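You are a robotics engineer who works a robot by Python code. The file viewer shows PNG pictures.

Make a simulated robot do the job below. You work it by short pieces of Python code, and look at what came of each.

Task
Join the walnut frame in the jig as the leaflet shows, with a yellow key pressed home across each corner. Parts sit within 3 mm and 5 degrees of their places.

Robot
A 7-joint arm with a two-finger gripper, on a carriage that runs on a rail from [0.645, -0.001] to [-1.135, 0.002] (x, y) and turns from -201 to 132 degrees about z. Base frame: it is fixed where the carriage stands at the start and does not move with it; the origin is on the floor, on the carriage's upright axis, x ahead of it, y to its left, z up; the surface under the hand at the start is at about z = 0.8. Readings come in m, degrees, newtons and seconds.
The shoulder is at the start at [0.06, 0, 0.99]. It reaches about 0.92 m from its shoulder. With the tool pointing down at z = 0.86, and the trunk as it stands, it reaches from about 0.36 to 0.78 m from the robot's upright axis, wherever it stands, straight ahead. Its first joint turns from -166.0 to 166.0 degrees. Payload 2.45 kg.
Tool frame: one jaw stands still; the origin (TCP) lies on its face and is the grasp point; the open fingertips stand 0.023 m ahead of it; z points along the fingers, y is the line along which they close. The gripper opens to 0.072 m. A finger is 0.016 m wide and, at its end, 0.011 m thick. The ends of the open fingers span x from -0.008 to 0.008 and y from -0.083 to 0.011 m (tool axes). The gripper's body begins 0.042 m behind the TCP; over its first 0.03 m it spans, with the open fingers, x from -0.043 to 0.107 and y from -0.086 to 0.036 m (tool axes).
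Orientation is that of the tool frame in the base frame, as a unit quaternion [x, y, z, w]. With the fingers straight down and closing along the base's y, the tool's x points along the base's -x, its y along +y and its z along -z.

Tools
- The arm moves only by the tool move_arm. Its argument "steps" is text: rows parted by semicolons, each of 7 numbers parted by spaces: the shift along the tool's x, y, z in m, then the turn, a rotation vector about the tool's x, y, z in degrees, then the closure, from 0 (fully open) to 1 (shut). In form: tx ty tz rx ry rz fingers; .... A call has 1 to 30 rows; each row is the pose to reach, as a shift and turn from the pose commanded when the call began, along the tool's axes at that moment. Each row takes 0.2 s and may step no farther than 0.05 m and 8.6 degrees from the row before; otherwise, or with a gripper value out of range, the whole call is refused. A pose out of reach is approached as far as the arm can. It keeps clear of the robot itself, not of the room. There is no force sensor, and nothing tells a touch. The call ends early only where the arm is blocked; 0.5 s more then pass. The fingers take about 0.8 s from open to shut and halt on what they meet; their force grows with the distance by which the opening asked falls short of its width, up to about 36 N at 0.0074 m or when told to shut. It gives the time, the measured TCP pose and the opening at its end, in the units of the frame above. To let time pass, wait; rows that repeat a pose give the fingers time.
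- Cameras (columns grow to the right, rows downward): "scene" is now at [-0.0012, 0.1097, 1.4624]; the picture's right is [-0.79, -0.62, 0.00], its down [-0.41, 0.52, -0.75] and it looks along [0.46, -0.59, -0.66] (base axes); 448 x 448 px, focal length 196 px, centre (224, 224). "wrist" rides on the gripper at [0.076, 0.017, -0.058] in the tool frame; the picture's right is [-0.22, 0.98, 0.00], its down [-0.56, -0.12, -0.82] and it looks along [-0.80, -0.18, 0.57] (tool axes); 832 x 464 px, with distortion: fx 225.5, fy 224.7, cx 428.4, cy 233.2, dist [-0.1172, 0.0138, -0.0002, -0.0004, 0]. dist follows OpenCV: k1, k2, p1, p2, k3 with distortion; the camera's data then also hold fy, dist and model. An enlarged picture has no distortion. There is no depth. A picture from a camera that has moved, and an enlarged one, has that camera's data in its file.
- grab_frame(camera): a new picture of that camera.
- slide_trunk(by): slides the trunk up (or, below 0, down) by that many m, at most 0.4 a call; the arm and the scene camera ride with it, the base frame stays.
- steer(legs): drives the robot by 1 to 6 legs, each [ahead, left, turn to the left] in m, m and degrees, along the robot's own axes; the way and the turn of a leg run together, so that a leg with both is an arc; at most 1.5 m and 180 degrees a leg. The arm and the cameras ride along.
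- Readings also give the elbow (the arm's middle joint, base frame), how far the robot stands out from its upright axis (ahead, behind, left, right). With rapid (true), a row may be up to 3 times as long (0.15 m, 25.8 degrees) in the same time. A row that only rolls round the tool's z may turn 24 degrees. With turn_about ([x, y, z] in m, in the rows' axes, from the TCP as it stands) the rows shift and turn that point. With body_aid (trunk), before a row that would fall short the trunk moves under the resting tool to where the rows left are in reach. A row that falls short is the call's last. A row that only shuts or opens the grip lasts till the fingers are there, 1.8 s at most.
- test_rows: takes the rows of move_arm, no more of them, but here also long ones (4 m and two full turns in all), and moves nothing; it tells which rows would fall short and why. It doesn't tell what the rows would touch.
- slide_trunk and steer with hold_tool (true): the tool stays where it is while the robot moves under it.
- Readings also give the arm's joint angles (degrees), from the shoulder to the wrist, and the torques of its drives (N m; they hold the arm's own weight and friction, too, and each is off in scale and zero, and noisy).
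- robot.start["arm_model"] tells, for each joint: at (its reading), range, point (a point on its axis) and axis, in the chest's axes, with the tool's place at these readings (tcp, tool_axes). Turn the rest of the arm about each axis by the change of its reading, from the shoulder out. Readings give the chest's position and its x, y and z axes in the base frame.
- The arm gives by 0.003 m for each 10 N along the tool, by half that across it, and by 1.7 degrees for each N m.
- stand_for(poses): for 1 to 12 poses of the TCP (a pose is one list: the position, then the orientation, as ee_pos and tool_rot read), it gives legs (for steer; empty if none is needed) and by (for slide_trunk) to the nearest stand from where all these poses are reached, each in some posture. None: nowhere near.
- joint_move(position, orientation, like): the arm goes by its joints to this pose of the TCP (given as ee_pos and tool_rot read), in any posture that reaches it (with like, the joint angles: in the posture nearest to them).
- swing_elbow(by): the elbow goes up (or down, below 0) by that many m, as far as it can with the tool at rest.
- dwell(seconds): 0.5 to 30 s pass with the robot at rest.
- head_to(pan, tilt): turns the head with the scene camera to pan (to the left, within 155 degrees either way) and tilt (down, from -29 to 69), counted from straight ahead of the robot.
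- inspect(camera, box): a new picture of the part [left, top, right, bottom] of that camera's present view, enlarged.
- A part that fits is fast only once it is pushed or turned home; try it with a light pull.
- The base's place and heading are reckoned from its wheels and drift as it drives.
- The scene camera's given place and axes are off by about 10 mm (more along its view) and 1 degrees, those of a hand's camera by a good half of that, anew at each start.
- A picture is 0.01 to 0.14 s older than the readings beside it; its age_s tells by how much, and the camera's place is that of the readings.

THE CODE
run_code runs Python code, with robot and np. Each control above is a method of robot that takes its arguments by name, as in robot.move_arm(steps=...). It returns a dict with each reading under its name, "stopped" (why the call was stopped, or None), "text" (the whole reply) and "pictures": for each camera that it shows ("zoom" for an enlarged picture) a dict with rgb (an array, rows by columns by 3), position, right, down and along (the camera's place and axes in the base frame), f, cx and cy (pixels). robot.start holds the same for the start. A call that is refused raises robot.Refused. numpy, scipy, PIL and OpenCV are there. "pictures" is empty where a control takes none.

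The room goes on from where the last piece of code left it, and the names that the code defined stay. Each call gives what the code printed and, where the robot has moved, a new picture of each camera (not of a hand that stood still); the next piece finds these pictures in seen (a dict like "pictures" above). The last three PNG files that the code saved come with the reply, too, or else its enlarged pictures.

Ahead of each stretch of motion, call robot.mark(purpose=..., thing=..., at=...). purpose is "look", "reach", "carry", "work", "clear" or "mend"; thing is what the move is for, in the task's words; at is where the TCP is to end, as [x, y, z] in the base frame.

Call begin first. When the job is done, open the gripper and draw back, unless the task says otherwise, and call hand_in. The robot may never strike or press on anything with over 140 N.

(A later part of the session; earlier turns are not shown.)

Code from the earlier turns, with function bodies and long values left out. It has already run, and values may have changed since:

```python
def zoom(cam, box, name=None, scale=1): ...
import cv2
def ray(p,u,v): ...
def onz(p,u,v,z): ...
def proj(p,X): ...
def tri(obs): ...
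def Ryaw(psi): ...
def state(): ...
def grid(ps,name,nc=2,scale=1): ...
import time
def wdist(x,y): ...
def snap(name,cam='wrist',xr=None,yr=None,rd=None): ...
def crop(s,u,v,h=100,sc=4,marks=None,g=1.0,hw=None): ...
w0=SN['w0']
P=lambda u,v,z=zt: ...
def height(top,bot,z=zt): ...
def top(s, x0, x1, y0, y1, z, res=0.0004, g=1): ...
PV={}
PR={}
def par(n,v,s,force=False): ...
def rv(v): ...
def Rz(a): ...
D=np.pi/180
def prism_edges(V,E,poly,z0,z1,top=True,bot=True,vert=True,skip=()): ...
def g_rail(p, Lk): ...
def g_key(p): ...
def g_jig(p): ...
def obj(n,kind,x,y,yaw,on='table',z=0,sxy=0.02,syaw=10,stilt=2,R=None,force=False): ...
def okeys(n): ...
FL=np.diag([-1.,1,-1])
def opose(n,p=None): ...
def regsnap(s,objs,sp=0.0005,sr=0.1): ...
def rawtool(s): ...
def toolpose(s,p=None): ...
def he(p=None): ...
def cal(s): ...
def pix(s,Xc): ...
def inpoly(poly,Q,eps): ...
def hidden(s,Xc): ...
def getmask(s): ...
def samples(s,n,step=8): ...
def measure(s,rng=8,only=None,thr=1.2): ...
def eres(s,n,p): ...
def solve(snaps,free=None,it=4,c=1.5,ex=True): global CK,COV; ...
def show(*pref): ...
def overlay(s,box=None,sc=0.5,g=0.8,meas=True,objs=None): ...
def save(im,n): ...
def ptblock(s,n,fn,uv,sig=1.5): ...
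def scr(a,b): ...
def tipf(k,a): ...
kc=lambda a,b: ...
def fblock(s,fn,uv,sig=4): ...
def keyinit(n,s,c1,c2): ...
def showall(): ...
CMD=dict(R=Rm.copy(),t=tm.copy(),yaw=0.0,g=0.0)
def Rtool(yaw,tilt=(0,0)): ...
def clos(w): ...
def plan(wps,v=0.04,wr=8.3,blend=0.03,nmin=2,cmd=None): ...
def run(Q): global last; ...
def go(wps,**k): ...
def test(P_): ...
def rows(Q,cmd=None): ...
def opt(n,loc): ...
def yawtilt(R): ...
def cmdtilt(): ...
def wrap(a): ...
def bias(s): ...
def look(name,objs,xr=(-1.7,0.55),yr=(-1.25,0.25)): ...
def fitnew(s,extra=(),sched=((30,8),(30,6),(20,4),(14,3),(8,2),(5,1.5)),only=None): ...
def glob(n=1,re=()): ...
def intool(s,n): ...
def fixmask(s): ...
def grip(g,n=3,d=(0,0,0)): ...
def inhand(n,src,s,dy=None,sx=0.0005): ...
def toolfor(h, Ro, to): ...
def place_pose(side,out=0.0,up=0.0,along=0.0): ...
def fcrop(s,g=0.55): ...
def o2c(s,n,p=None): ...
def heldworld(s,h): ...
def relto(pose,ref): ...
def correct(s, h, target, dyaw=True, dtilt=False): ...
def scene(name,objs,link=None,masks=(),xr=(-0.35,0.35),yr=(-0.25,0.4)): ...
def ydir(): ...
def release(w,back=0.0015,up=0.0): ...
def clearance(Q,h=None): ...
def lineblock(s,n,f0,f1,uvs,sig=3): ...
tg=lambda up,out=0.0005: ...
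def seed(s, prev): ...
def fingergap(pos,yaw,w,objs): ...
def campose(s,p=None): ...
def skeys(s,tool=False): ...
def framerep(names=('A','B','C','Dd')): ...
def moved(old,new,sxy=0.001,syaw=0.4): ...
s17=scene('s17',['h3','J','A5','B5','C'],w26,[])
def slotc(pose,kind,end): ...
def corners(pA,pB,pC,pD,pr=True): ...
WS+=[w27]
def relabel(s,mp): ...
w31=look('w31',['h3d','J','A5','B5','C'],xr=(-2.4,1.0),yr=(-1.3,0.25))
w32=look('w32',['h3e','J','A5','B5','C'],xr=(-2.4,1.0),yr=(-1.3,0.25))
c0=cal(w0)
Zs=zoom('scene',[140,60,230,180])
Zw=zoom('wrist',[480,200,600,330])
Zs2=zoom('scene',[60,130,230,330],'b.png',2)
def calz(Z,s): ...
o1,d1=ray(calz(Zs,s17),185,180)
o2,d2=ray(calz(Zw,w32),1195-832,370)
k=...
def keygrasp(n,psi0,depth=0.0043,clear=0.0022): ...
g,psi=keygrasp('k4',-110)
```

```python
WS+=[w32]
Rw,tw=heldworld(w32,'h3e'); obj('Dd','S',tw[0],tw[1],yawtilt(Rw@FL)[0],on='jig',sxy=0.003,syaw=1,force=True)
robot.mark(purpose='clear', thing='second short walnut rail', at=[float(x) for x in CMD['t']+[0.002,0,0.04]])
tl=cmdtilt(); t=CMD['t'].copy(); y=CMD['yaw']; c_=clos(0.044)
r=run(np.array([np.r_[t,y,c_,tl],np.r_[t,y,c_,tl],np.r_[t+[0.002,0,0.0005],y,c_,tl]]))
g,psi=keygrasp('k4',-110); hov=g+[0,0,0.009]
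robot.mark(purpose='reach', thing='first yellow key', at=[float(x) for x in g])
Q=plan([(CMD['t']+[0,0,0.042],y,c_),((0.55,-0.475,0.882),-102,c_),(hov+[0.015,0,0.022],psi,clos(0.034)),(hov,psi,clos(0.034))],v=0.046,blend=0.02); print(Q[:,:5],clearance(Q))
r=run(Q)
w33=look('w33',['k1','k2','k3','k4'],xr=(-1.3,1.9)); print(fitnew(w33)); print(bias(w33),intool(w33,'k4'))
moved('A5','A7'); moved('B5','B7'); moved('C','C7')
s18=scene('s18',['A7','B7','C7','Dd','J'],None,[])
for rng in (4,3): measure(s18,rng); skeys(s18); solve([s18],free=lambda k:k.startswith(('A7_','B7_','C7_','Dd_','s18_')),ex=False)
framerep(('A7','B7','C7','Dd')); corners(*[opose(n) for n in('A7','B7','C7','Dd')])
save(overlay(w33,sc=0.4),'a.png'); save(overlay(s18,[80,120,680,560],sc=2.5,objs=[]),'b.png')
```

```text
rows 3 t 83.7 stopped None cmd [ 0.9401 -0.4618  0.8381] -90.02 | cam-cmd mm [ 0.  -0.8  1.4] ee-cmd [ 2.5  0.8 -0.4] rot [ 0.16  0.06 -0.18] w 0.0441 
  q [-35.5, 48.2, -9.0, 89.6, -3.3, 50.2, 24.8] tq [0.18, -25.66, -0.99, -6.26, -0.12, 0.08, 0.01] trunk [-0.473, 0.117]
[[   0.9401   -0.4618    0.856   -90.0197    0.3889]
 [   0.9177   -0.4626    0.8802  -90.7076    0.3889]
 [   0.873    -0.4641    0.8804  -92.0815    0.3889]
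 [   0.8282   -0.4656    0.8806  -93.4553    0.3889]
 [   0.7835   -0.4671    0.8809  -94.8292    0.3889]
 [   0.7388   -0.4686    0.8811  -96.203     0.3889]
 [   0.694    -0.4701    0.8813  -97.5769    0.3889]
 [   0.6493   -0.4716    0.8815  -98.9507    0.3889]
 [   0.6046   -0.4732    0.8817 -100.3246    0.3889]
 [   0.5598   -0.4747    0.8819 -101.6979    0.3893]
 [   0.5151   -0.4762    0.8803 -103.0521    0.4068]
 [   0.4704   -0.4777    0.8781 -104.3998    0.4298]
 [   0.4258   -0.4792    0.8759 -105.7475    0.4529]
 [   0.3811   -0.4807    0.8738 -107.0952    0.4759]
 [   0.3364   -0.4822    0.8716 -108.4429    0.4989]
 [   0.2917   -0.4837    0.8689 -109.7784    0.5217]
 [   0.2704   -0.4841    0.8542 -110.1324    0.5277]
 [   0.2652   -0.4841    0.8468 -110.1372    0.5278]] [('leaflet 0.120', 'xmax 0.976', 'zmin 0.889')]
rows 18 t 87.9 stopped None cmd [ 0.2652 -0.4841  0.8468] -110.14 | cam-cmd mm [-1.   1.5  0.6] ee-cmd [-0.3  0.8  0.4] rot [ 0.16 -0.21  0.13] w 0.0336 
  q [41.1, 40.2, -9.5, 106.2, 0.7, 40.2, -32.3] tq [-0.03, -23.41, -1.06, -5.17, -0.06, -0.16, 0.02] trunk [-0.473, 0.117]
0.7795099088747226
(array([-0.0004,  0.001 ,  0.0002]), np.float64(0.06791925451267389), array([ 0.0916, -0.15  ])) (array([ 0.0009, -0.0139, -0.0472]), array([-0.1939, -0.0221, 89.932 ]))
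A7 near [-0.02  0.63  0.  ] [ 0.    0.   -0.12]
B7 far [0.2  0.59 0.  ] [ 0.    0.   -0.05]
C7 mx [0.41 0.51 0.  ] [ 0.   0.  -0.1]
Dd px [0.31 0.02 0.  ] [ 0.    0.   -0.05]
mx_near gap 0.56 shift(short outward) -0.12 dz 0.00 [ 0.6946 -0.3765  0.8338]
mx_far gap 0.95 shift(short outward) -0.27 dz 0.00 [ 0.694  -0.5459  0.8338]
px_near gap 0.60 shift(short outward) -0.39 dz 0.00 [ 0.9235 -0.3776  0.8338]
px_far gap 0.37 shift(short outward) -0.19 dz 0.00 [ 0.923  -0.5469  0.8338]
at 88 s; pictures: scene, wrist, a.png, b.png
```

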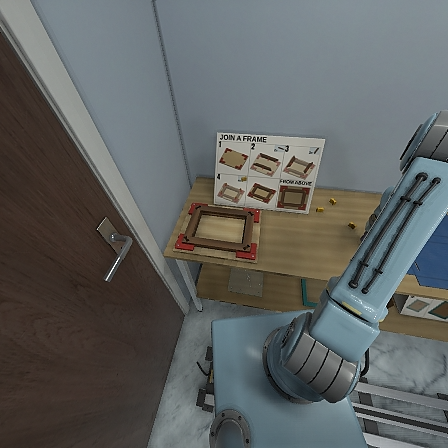

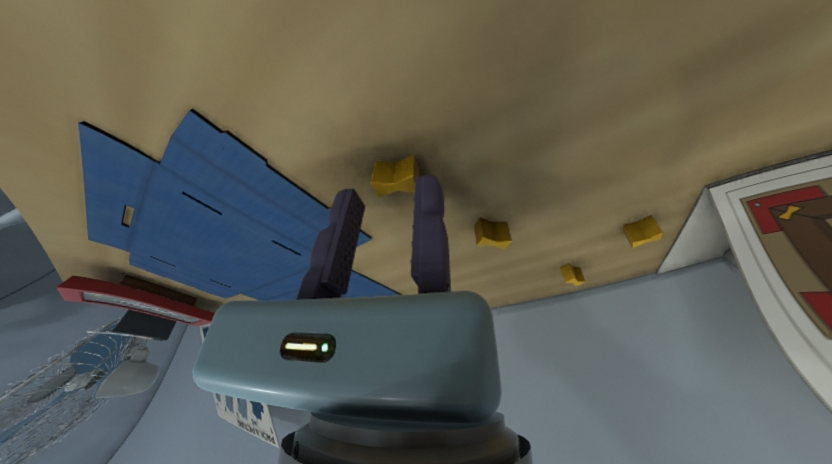

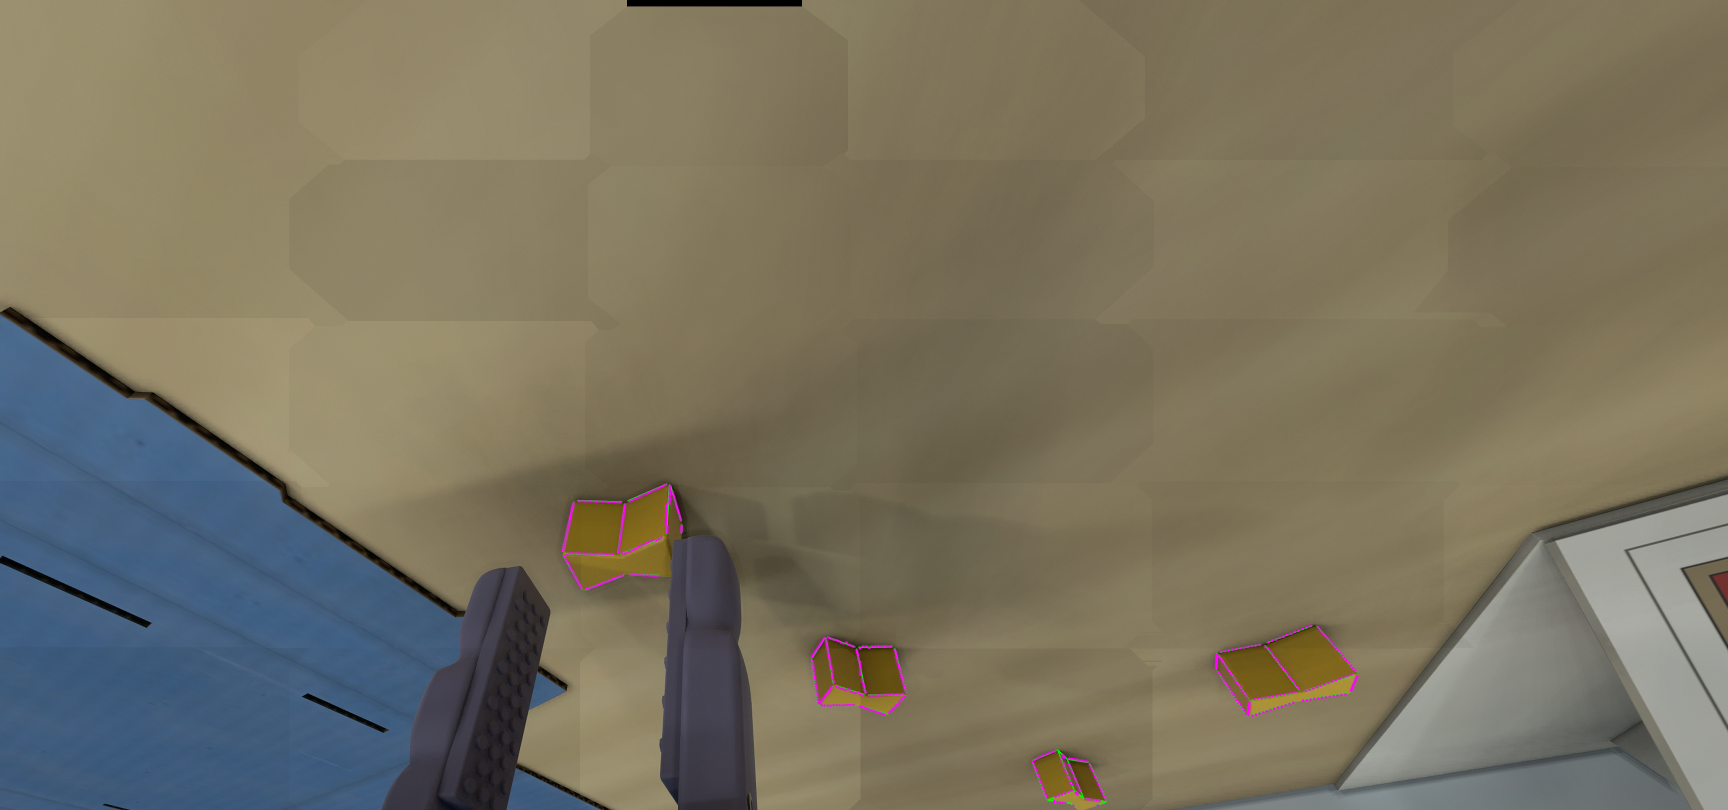

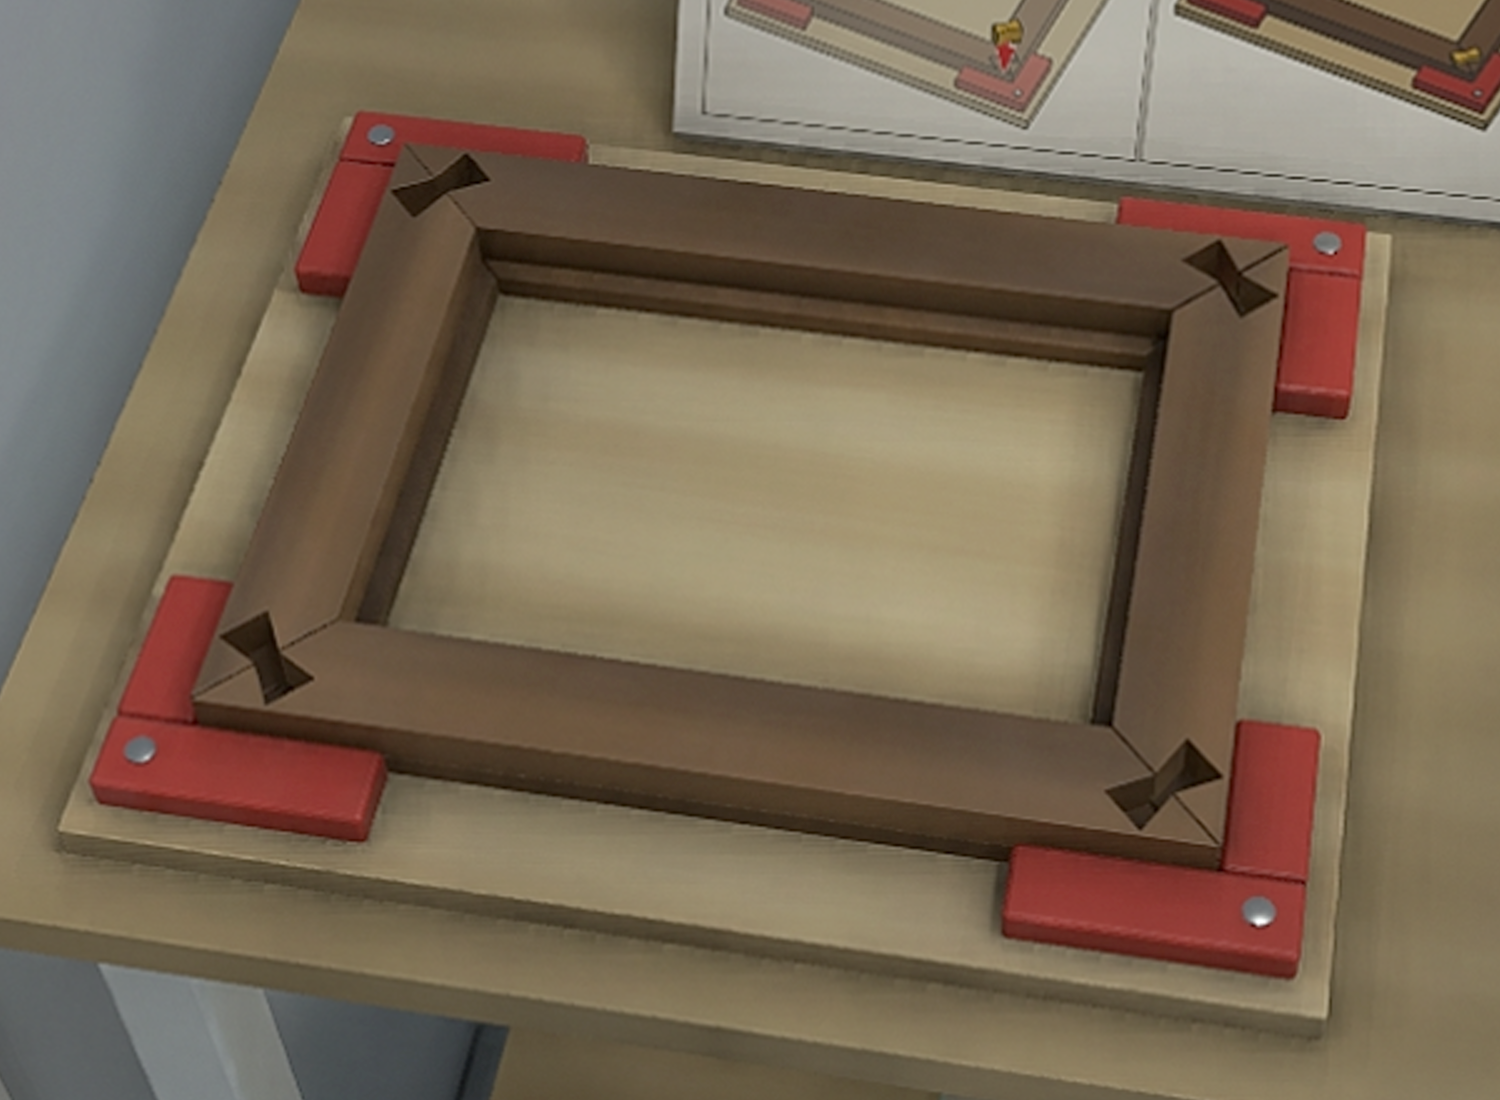

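```python
WS+=[w33,s18]; t0=time.time(); print(glob(2,[w33,s18]),time.time()-t0); showall(); print(bias(w33),intool(w33,'k4'))
framerep(('A7','B7','C7','Dd')); corners(*[opose(n) for n in('A7','B7','C7','Dd')])
grid([overlay(w33,[1370,1180,1770,1520],sc=2.4,g=0.7,objs=[]),overlay(w33,[1370,1180,1770,1520],sc=2.4,g=0.7)],'a.png')
```

```text
0.3144554037553255 14.523882865905762
he_r0 0.05 (0.02); he_t0 5.42 (0.12); he_r1 0.12 (0.03); he_t1 2.25 (0.13); he_r2 -0.58 (0.03); he_t2 -10.69 (0.15)
sc_r0 -0.58 (0.02); sc_t0 3.60 (0.35); sc_r1 -0.93 (0.02); sc_t1 1.84 (0.31); sc_r2 1.13 (0.02); sc_t2 3.42 (0.47)

zt 799.95 (0.21); LL 259.31 (0.14); LS 199.31 (0.11); Wt 29.84 (0.02); Wb 35.78 (0.03); H 21.64 (0.02); Hl 7.45 (0.03); sd 14.11 (0.05); s0 21.61 (0.02); sm 7.25 (0.03); sb 14.31 (0.04); sl 12.83 (0.01); 
kl 24.74 (0.03); kw 12.36 (0.04); km 6.19 (0.06); kh 19.35 (0.03); 
JX 262.31 (0.16); JY 202.26 (0.14); jb 12.33 (0.07); jh 10.77 (0.04); jw 20.60 (0.04); jl 50.55 (0.06); jl2 45.63 (0.06); jm 28.63 (0.05); 
fw 7.79 (0.24); fd 0.71 (0.21); fz 23.10 (0.26); 
(array([-0.0006,  0.001 ,  0.0002]), np.float64(0.10290638845481226), array([ 0.1006, -0.1835])) (array([ 0.0009, -0.0138, -0.0471]), array([-0.2317, -0.0158, 89.7438]))
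A7 near [0.   0.62 0.  ] [ 0.    0.   -0.11]
B7 far [0.2  0.62 0.  ] [ 0.    0.   -0.05]
C7 mx [0.39 0.51 0.  ] [ 0.   0.  -0.1]
Dd px [0.33 0.05 0.  ] [ 0.    0.   -0.06]
mx_near gap 0.58 shift(short outward) -0.10 dz 0.00 [ 0.6946 -0.3765  0.8339]
mx_far gap 0.96 shift(short outward) -0.29 dz 0.00 [ 0.694  -0.546   0.8339]
px_near gap 0.62 shift(short outward) -0.39 dz 0.00 [ 0.9236 -0.3776  0.8339]
px_far gap 0.38 shift(short outward) -0.18 dz 0.00 [ 0.9231 -0.5469  0.8339]
at 88 s; pictures: a.png
```

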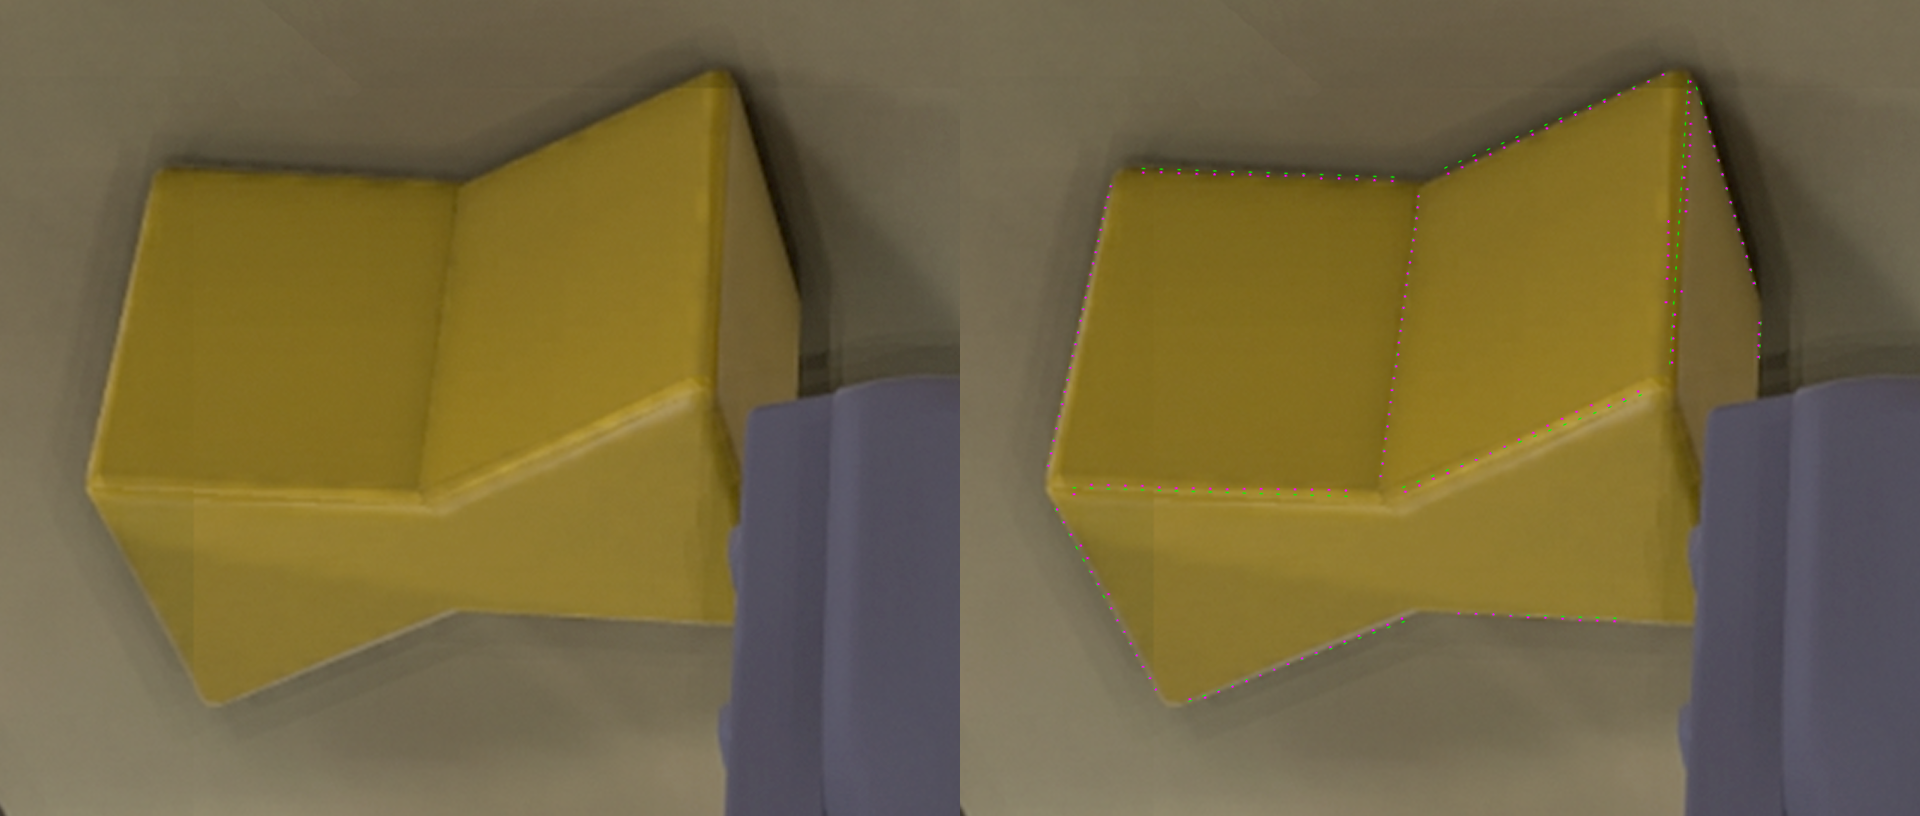

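```python
g,psi=keygrasp('k4',-110,0.0043,0.0018); b=bias(w33)
r=go([(g-b[0],psi-b[1],CMD['g'])],v=0.006)
w34=look('w34',['k1','k2','k3','k4'],xr=(-0.7,1.9),yr=(-0.7,0.25)); seed(w34,w33); print(fitnew(w34,sched=((20,5),(14,3),(8,2),(5,1.5)))); print(bias(w34),intool(w34,'k4'))
print('depth',23.1+PV['kh']*1e3+intool(w34,'k4')[0][2]*1e3)
save(overlay(w34,[200,300,1200,1100],sc=1.2,g=0.7),'a.png')
```

```text
rows 4 t 89.1 stopped None cmd [ 0.2654 -0.485   0.8378] -110.39 | cam-cmd mm [-1.2  0.6 -0.7] ee-cmd [ 0.6  0.7 -0.8] rot [ 0.12 -0.18 -0.08] w 0.0336 
  q [41.1, 41.4, -9.3, 106.2, 1.4, 38.9, -31.6] tq [0.47, -22.55, -0.69, -5.0, 0.01, -0.14, 0.0] trunk [-0.473, 0.117]
0.5786868518395936
(array([-0.0007,  0.0005, -0.0008]), np.float64(-0.083716966463669), array([ 0.0153, -0.1111])) (array([-0.0004, -0.0143, -0.037 ]), array([-0.1193,  0.036 , 90.1866]))
depth 5.470046490584103
at 89 s; pictures: scene, wrist, a.png
```

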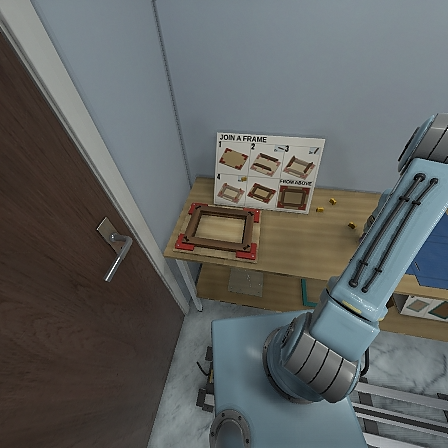

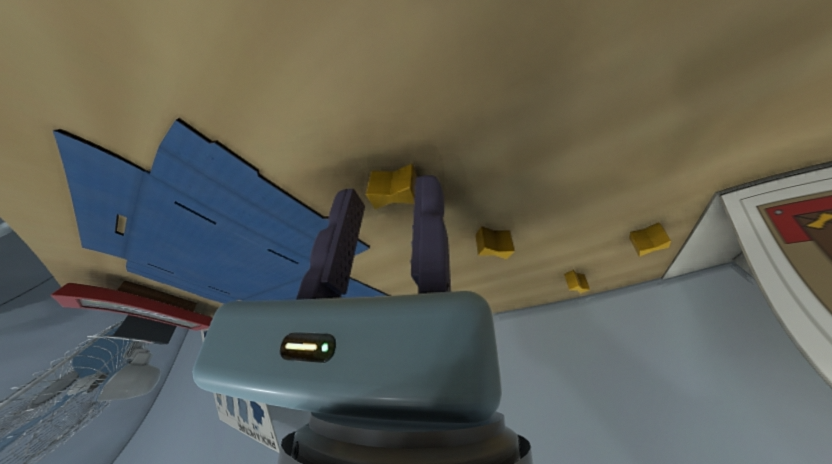

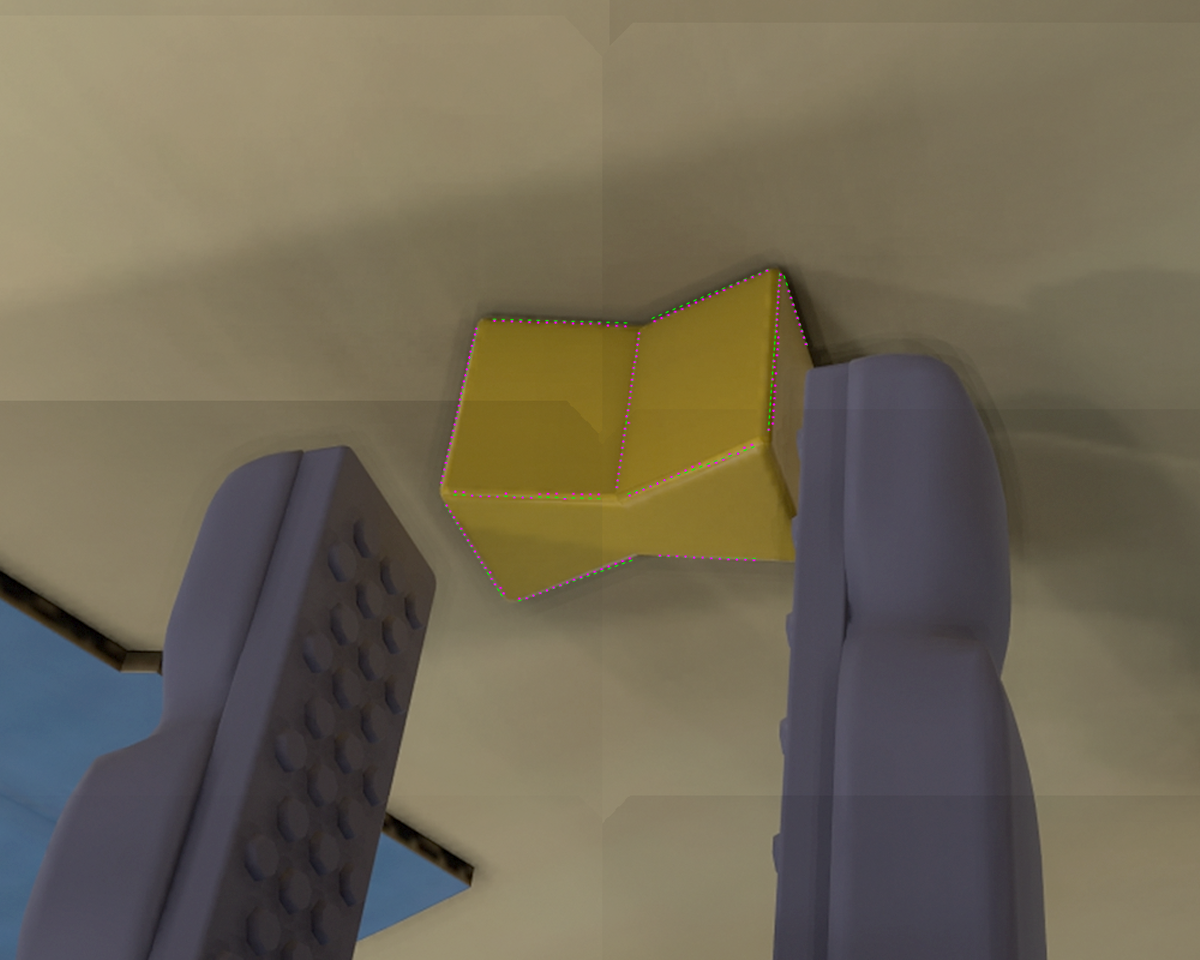

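```python
WS.append(w34)
def closeon(d):
    tl=cmdtilt(); t=CMD['t']+d; y=CMD['yaw']; g0=CMD['g']
    return run(np.array([np.r_[t,y,g0,tl],np.r_[t,y,g0,tl],np.r_[t,y,1,tl],np.r_[t,y,1,tl]]))
r=closeon(-0.0012*ydir()+[0,0,0.0009])
robot.mark(purpose='carry', thing='first yellow key', at=[0.703,-0.368,0.858])
r=go([(CMD['t']+[0,0,0.02],CMD['yaw'],1)],v=0.014)
def keyhand(n,src,s,side=False):
    t,r_=intool(s,src)
    obj(n,'K',t[0],(-0.0051 if side else -PV['kl']/2+0.0002),(0 if side else 90),on='tool',z=t[2]-0.0008,sxy=0.002,syaw=2,stilt=2,force=True)
keyhand('hk4','k4',w34)
w35=look('w35',['hk4','k1','k2','k3'],xr=(-0.7,1.9),yr=(-0.7,0.25)); seed(w35,w34); print(fitnew(w35,['hk4'],sched=((20,5),(14,3),(8,2),(5,1.5)))); show('hk4_')
print('depth',23.1+(PV['kh']+PV['hk4_z'])*1e3)
save(overlay(w35,[200,300,1200,1100],sc=1.2,g=0.7),'a.png')
```

```text
rows 4 t 90.5 stopped None cmd [ 0.2642 -0.4846  0.8387] -110.39 | cam-cmd mm [-1.2 -0.3 -1.1] ee-cmd [-0.9  0.4 -0.7] rot [ 0.15 -0.18 -0.1 ] w 0.0237 
  q [41.1, 41.3, -9.4, 106.0, 1.3, 39.1, -31.7] tq [0.27, -23.11, -0.8, -5.42, -0.08, -0.06, -0.03] trunk [-0.473, 0.117]
rows 4 t 91.6 stopped None cmd [ 0.2642 -0.4846  0.8587] -110.39 | cam-cmd mm [-0.9 -1.2 -0.3] ee-cmd [ 0.3 -0.6  0.5] rot [ 0.13 -0.25 -0.14] w 0.0237 
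  q [39.7, 39.3, -11.2, 105.6, 1.3, 42.2, -33.2] tq [0.17, -22.72, -1.1, -5.79, -0.16, -0.03, -0.05] trunk [-0.473, 0.117]
0.7615262599623905
hk4_x -0.33 (0.30); hk4_y -11.80 (0.16); hk4_a 90.93 (0.46); hk4_z -38.21 (0.40); hk4_b 1.58 (0.53); hk4_c -0.37 (0.44)

depth 4.2427043820152655
at 92 s; pictures: scene, wrist, a.png
```

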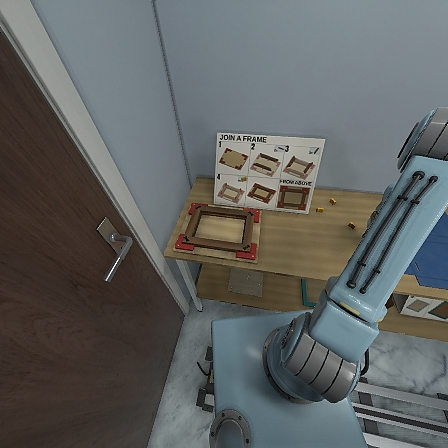

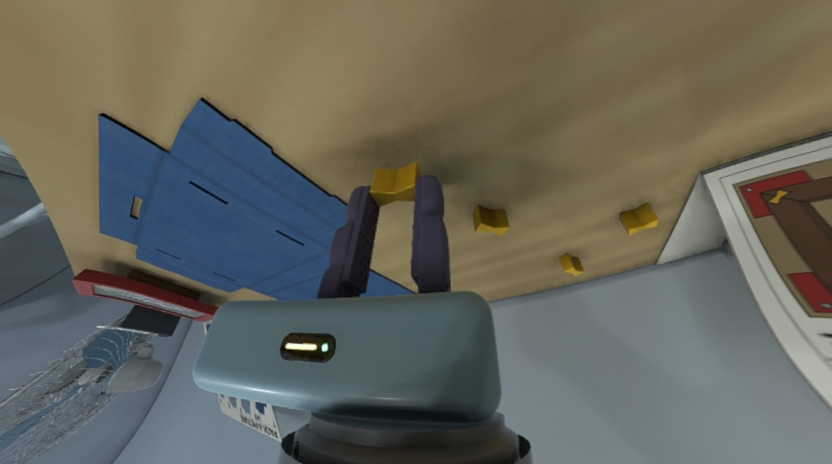

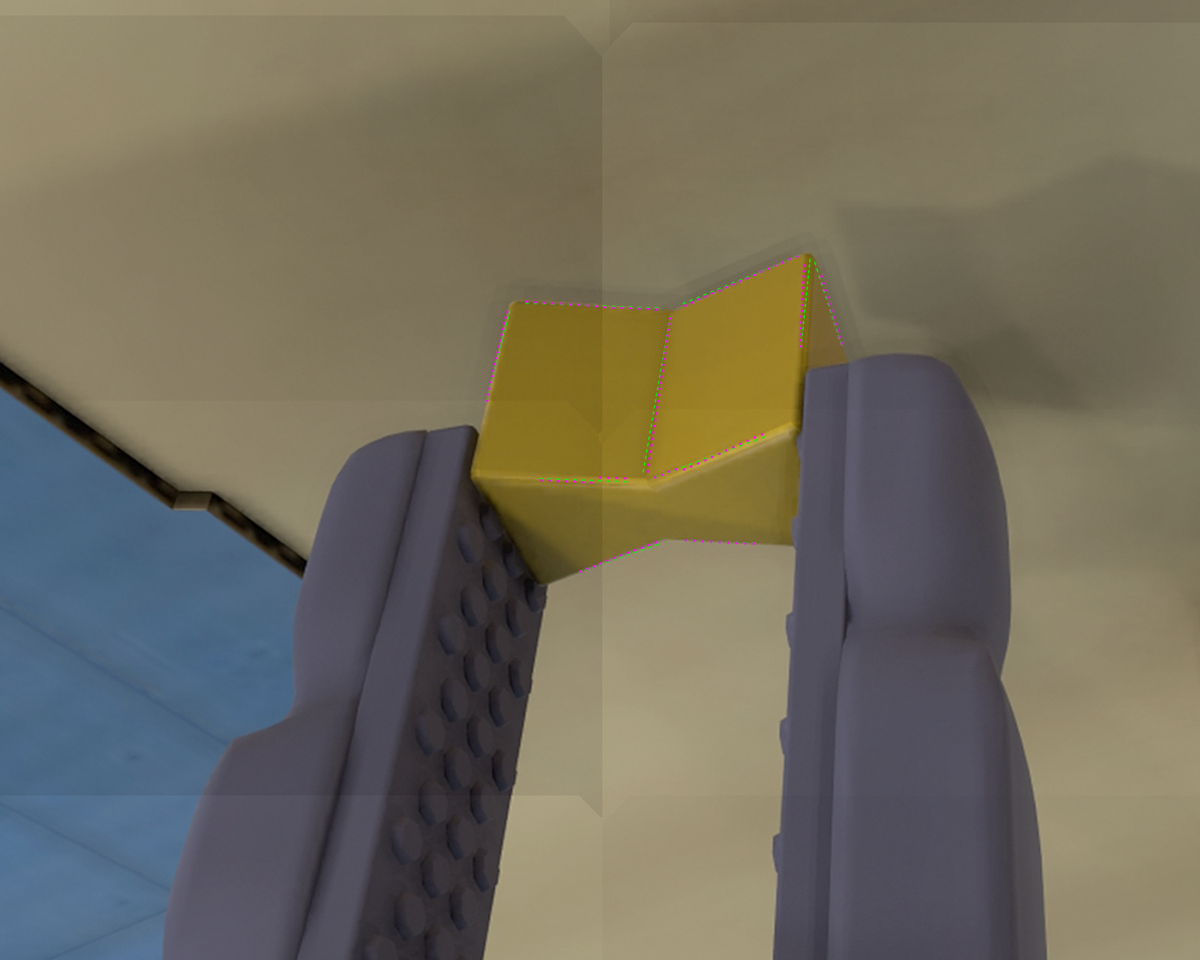

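```python
def freefit_bias(s,src,like):
    t,r_=intool(s,src); obj('tmp','K',t[0],t[1],r_[2],on='tool',z=t[2],sxy=0.002,syaw=2,stilt=2,force=True)
    s_=dict(s); s_['objs']=['tmp']; s_['meas']={}
    for _ in range(3):
        measure(s_,4); m=s_['meas']['tmp']; ok=np.isin(m['ei'],np.unique(like['ei'])); s_['meas']['tmp']={k:v[ok] for k,v in m.items()}
        solve([s_],free=lambda k:k.startswith('tmp_'),ex=False)
    d=np.array([PV['tmp_x'],PV['tmp_y'],PV['tmp_z']])-t; a=np.array([PV['tmp_b']/D,PV['tmp_c']/D,PV['tmp_a']/D])-r_
    return d,a
d_,a_=freefit_bias(w34,'k4',w35['meas']['hk4']); print(d_*1e3,a_)
print('tool move w34->w35',(toolpose(w35)[1]-toolpose(w34)[1])*1e3)
```

```text
[ 0.067  -0.0273  0.2562] [-0.6    -1.4241 -0.7525]
tool move w34->w35 [-0.552  -0.9091 21.4265]
at 92 s; pictures: none, as the robot has not moved
```

```python
def setprior(n,b=0,c=0,a=90,sb=0.4,sc=0.3,sa=0.4):
    for k,v,s_ in(('_b',b,sb),('_c',c,sc),('_a',a,sa)): PR[n+k]=(v*D,s_*D); PV[n+k]=v*D
setprior('hk4',0.8,0,90.4)
for _ in range(2): measure(w35,4); solve([w35],free=lambda k:k.startswith('hk4_'),ex=False)
show('hk4_')
def slotpose(cn,h,psi0,up=0.0):
    # pose of the key (origin at its bottom) with its bottom 'up' above the rails' top
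    a=np.degrees(np.arctan2(cn['k'][1],cn['k'][0])); want=psi0+PV[h+'_a']/D; a=want+((a-want+90)%180-90)
    return Rz(a*D),np.r_[cn['c'][:2],PV['zt']+PV['jb']+PV['H']+up]
FR=['A7','B7','C7','Dd']
CN=corners(*[opose(n) for n in FR],pr=False)
R_,t_=toolfor('hk4',*slotpose(CN['mx_near'],'hk4',-45,0.004)); y_,tl_=yawtilt(R_); print(t_,y_,tl_)
wps=[(CMD['t']+[0.04,0.008,0.022],-105,1),(t_+[-0.025,-0.006,0.018],y_,1,tl_),(t_,y_,1,tl_)]
Q=plan(wps,v=0.042,blend=0.02); print(Q[:,:4],clearance(Q,'hk4'))
r=run(Q)
w36=look('w36',['hk4','J']+FR,xr=(-1.5,1.5),yr=(-1.25,0.25)); print(fitnew(w36)); print(bias(w36))
print(relto(heldworld(w36,'hk4'),slotpose(CN['mx_near'],'hk4',-45)))
save(overlay(w36,sc=0.42,g=0.7),'a.png'); save(overlay(w36,[1550,950,2250,1600],sc=2,g=0.6),'b.png')
```

```text
hk4_x -0.59 (0.28); hk4_y -11.70 (0.13); hk4_a 90.04 (0.29); hk4_z -37.93 (0.34); hk4_b 0.89 (0.30); hk4_c -0.05 (0.25)

[ 0.7037 -0.3683  0.8757] -45.15833137171968 [-0.5862  0.6652]
[[   0.2787   -0.4817    0.8666 -108.4457]
 [   0.3126   -0.4743    0.8805 -103.6425]
 [   0.3529   -0.4633    0.8823  -97.222 ]
 [   0.3932   -0.4523    0.8837  -90.7764]
 [   0.4336   -0.4413    0.8851  -84.3308]
 [   0.4739   -0.4303    0.8865  -77.8853]
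 [   0.5143   -0.4192    0.8879  -71.4397]
 [   0.5546   -0.4082    0.8893  -64.9941]
 [   0.5949   -0.3972    0.8908  -58.5485]
 [   0.6353   -0.3862    0.8922  -52.1029]
 [   0.6756   -0.3752    0.8919  -46.013 ]
 [   0.697    -0.3699    0.8804  -45.1639]
 [   0.7037   -0.3683    0.8757  -45.1583]] [('leaflet 0.164', 'xmax 0.761', 'zmin 0.909'), ('leaflet 0.157', 'xmax 0.708', 'zmin 0.828')]
rows 13 t 94.7 stopped None cmd [ 0.7037 -0.3683  0.8757] -45.16 | cam-cmd mm [0.8 1.4 0.2] ee-cmd [-0.2  0.6  1.2] rot [-0.12  0.07  0.14] w 0.0237 
  q [-11.9, 23.7, 2.4, 134.9, -11.5, 24.5, -16.5] tq [0.69, -15.56, 0.64, -4.15, 0.03, -0.14, -0.07] trunk [-0.473, 0.117]
0.4821241744552864
(array([0.0004, 0.0003, 0.0011]), np.float64(0.12430434888958075), array([-0.2073, -0.0062]))
(array([ 0.43, -0.17,  5.16]), array([-0.15,  0.14,  0.13]))
at 95 s; pictures: scene, wrist, a.png, b.png
```

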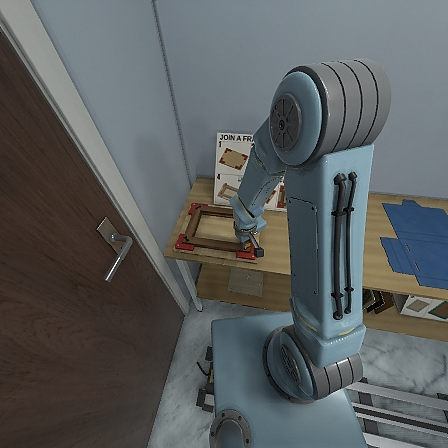

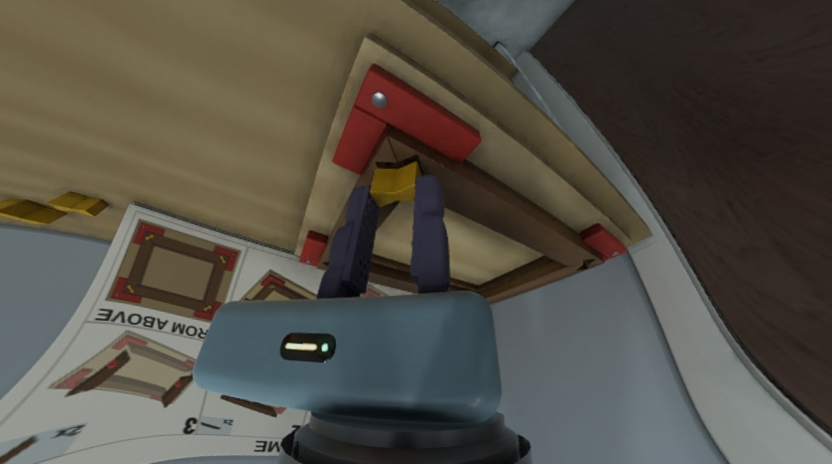

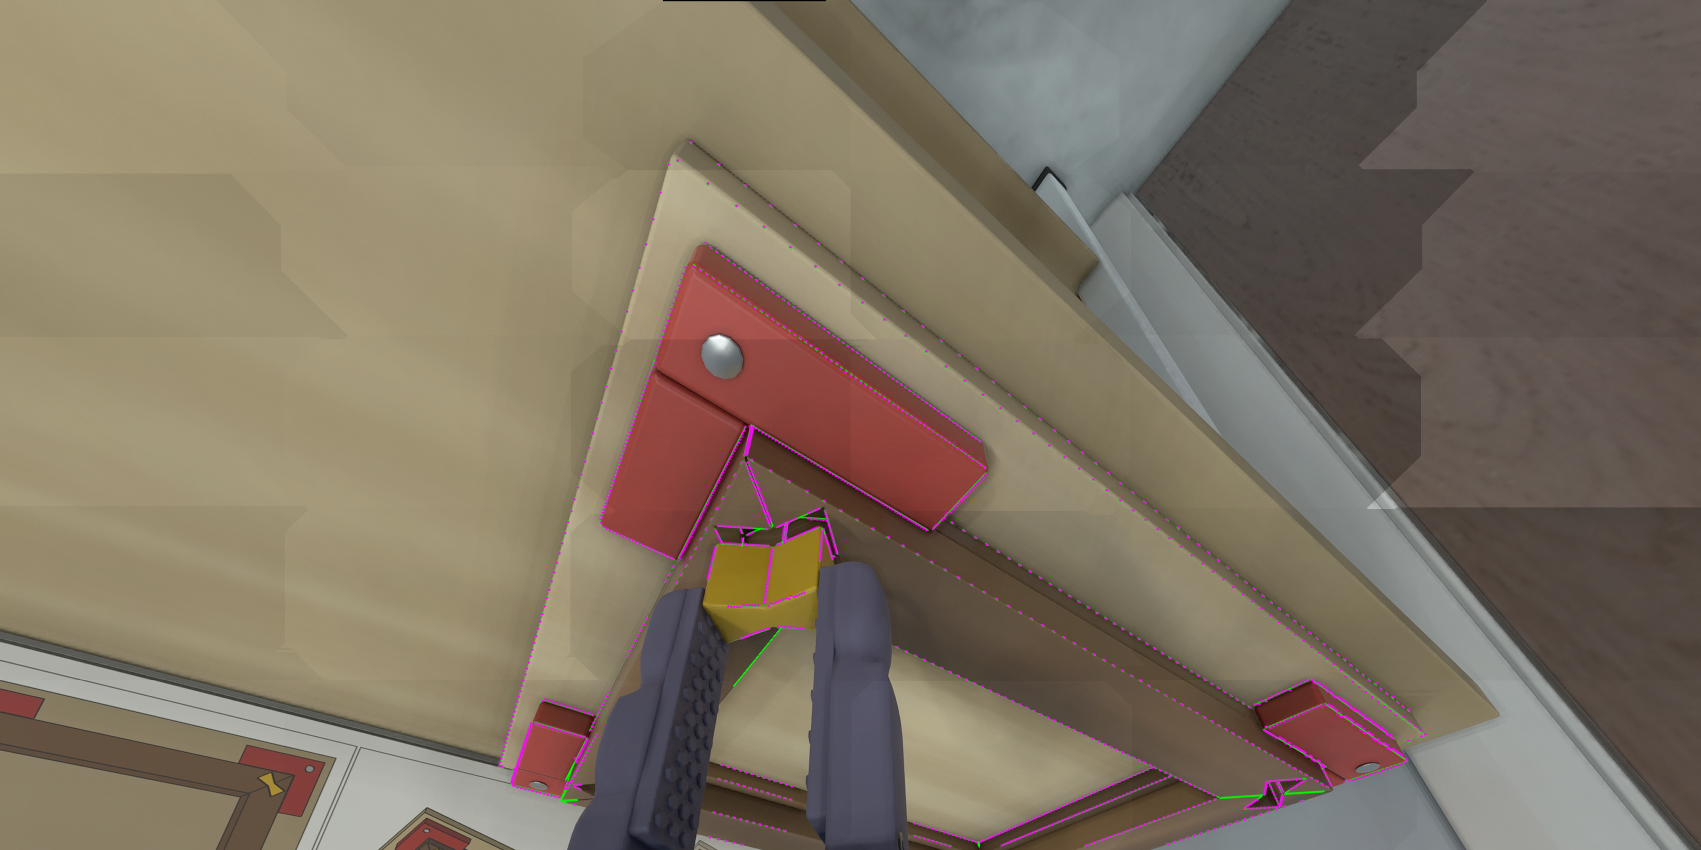

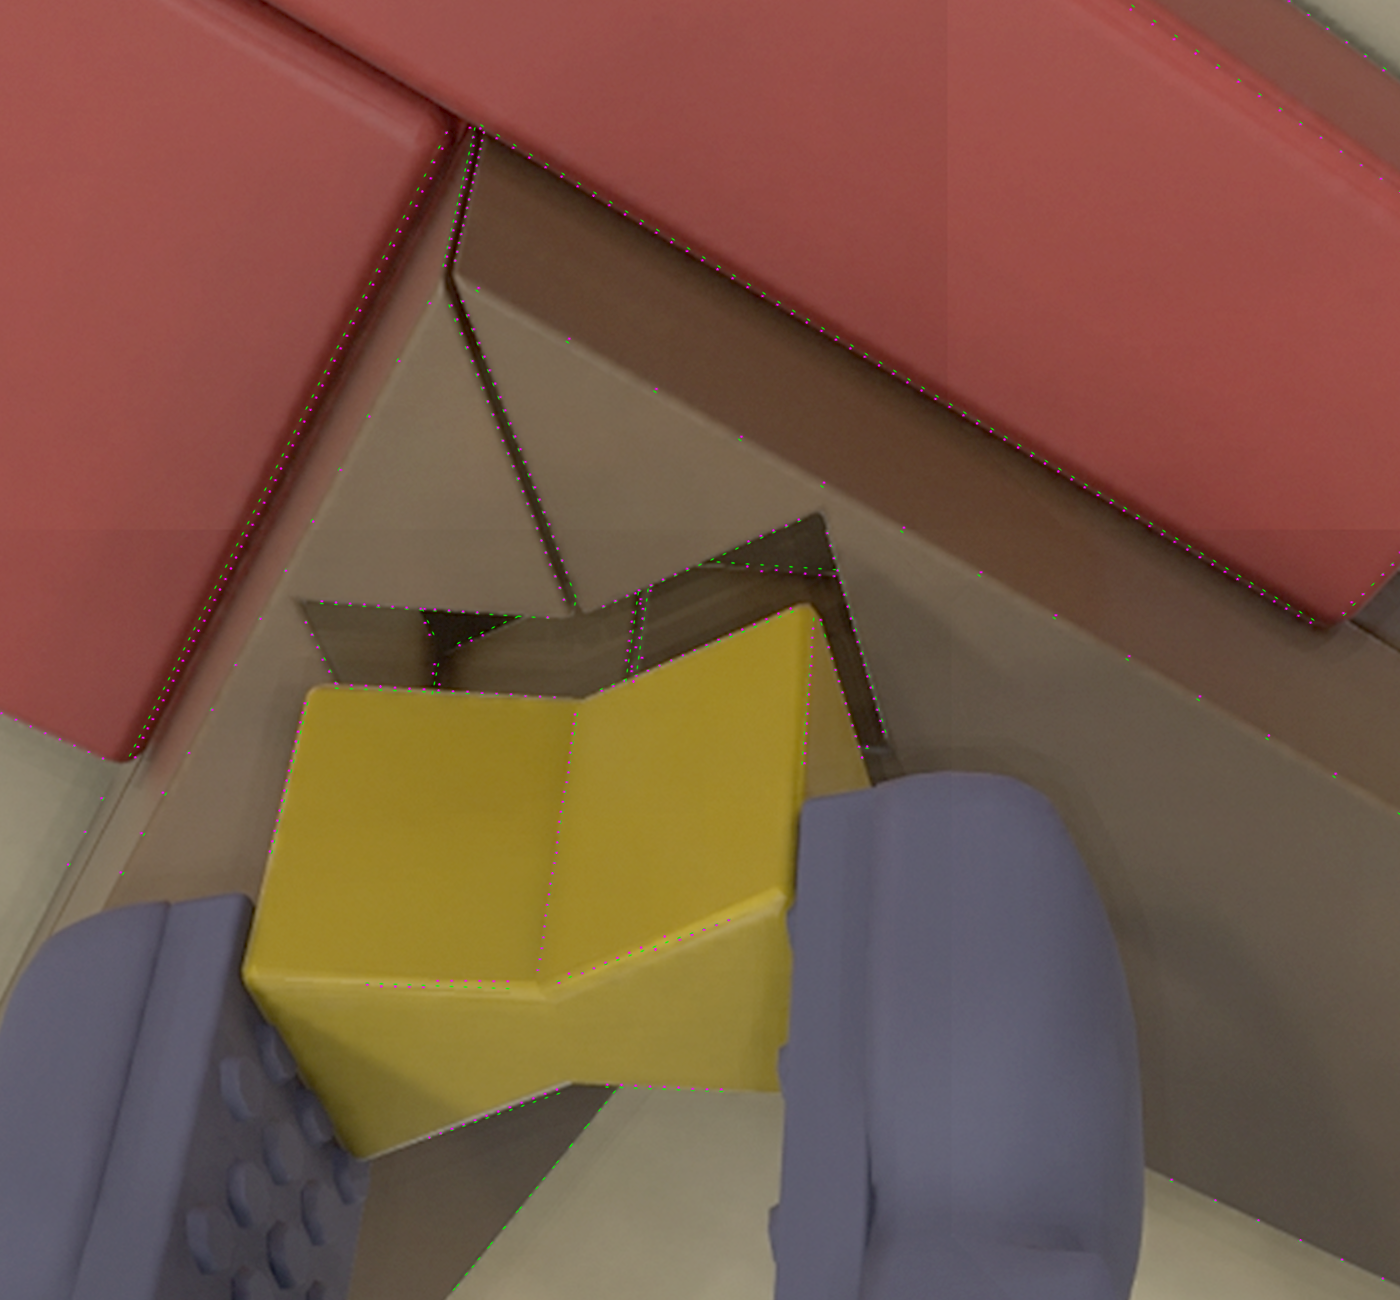

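```python
s19=scene('s19',['hk4','J']+FR,w36,[])
save(overlay(s19,[480,380,640,500],sc=7,g=0.7),'b.png')
WS+=[w35,w36]; print(glob(2,[w36])); show('hk4_')
CN=corners(*[opose(n) for n in FR]); print(relto(heldworld(w36,'hk4'),slotpose(CN['mx_near'],'hk4',-45)))
```

```text
0.3273772757997314
hk4_x -0.69 (0.22); hk4_y -11.69 (0.14); hk4_a 89.90 (0.24); hk4_z -37.91 (0.29); hk4_b 0.81 (0.26); hk4_c -0.14 (0.22)

mx_near gap 0.59 shift(short outward) -0.16 dz 0.00 [ 0.6945 -0.3766  0.8339]
mx_far gap 1.00 shift(short outward) -0.16 dz 0.00 [ 0.6939 -0.546   0.8339]
px_near gap 0.58 shift(short outward) -0.35 dz 0.00 [ 0.9235 -0.3776  0.8339]
px_far gap 0.42 shift(short outward) -0.26 dz 0.00 [ 0.923  -0.5469  0.8339]
(array([ 0.48, -0.02,  5.24]), array([-0.21,  0.21, -0.04]))
at 95 s; pictures: b.png
```

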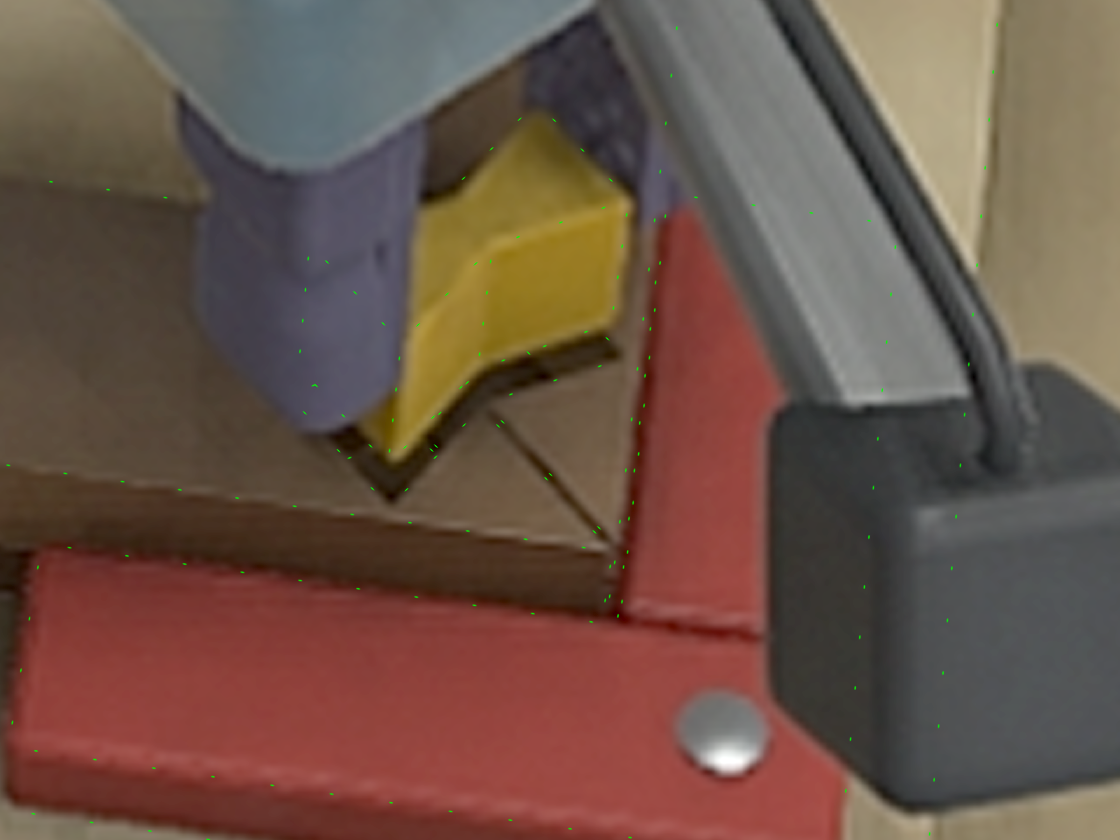

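```python
def klook(name,h,prev,cn,psi0,extra=(),keys=(),g=0.6):
    s=look(name,[h,'J']+FR+list(keys),xr=(-1.0,1.2),yr=(-1.25,0.25)); seed(s,prev)
    m=fitnew(s,list(extra),sched=((20,5),(14,3),(8,2),(5,1.5)))
    print('fit',round(m,2),'key vs slot',*relto(heldworld(s,h),slotpose(corners(*[opose(n) for n in FR],pr=False)[cn],h,psi0)),'bias',np.round(bias(s)[0]*1e3,2))
    u,v=int(s['cx']),int(s['cy']); save(overlay(s,[u-475,v-650,u+125,v-130],sc=2,g=g),'a.png'); return s
wp=correct(w36,'hk4',slotpose(CN['mx_near'],'hk4',-45,0.0012),dyaw=False)
r=go([wp],v=0.004,nmin=2)
w37=klook('w37','hk4',w36,'mx_near',-45)
```

```text
rows 3 t 95.4 stopped None cmd [ 0.7034 -0.3686  0.8716] -45.16 | cam-cmd mm [ 0.3 -0.8  0.7] ee-cmd [1.1 0.1 1.6] rot [-0.17 -0.02  0.01] w 0.0237 
  q [-12.0, 24.3, 2.3, 135.0, -11.4, 23.7, -16.2] tq [-0.14, -15.64, 0.2, -3.72, 0.02, -0.12, 0.01] trunk [-0.473, 0.117]
fit 0.49 key vs slot [ 0.12 -0.3   1.2 ] [-0.21  0.17 -0.04] bias [0.63 0.21 1.17]
at 95 s; pictures: scene, wrist, a.png
```

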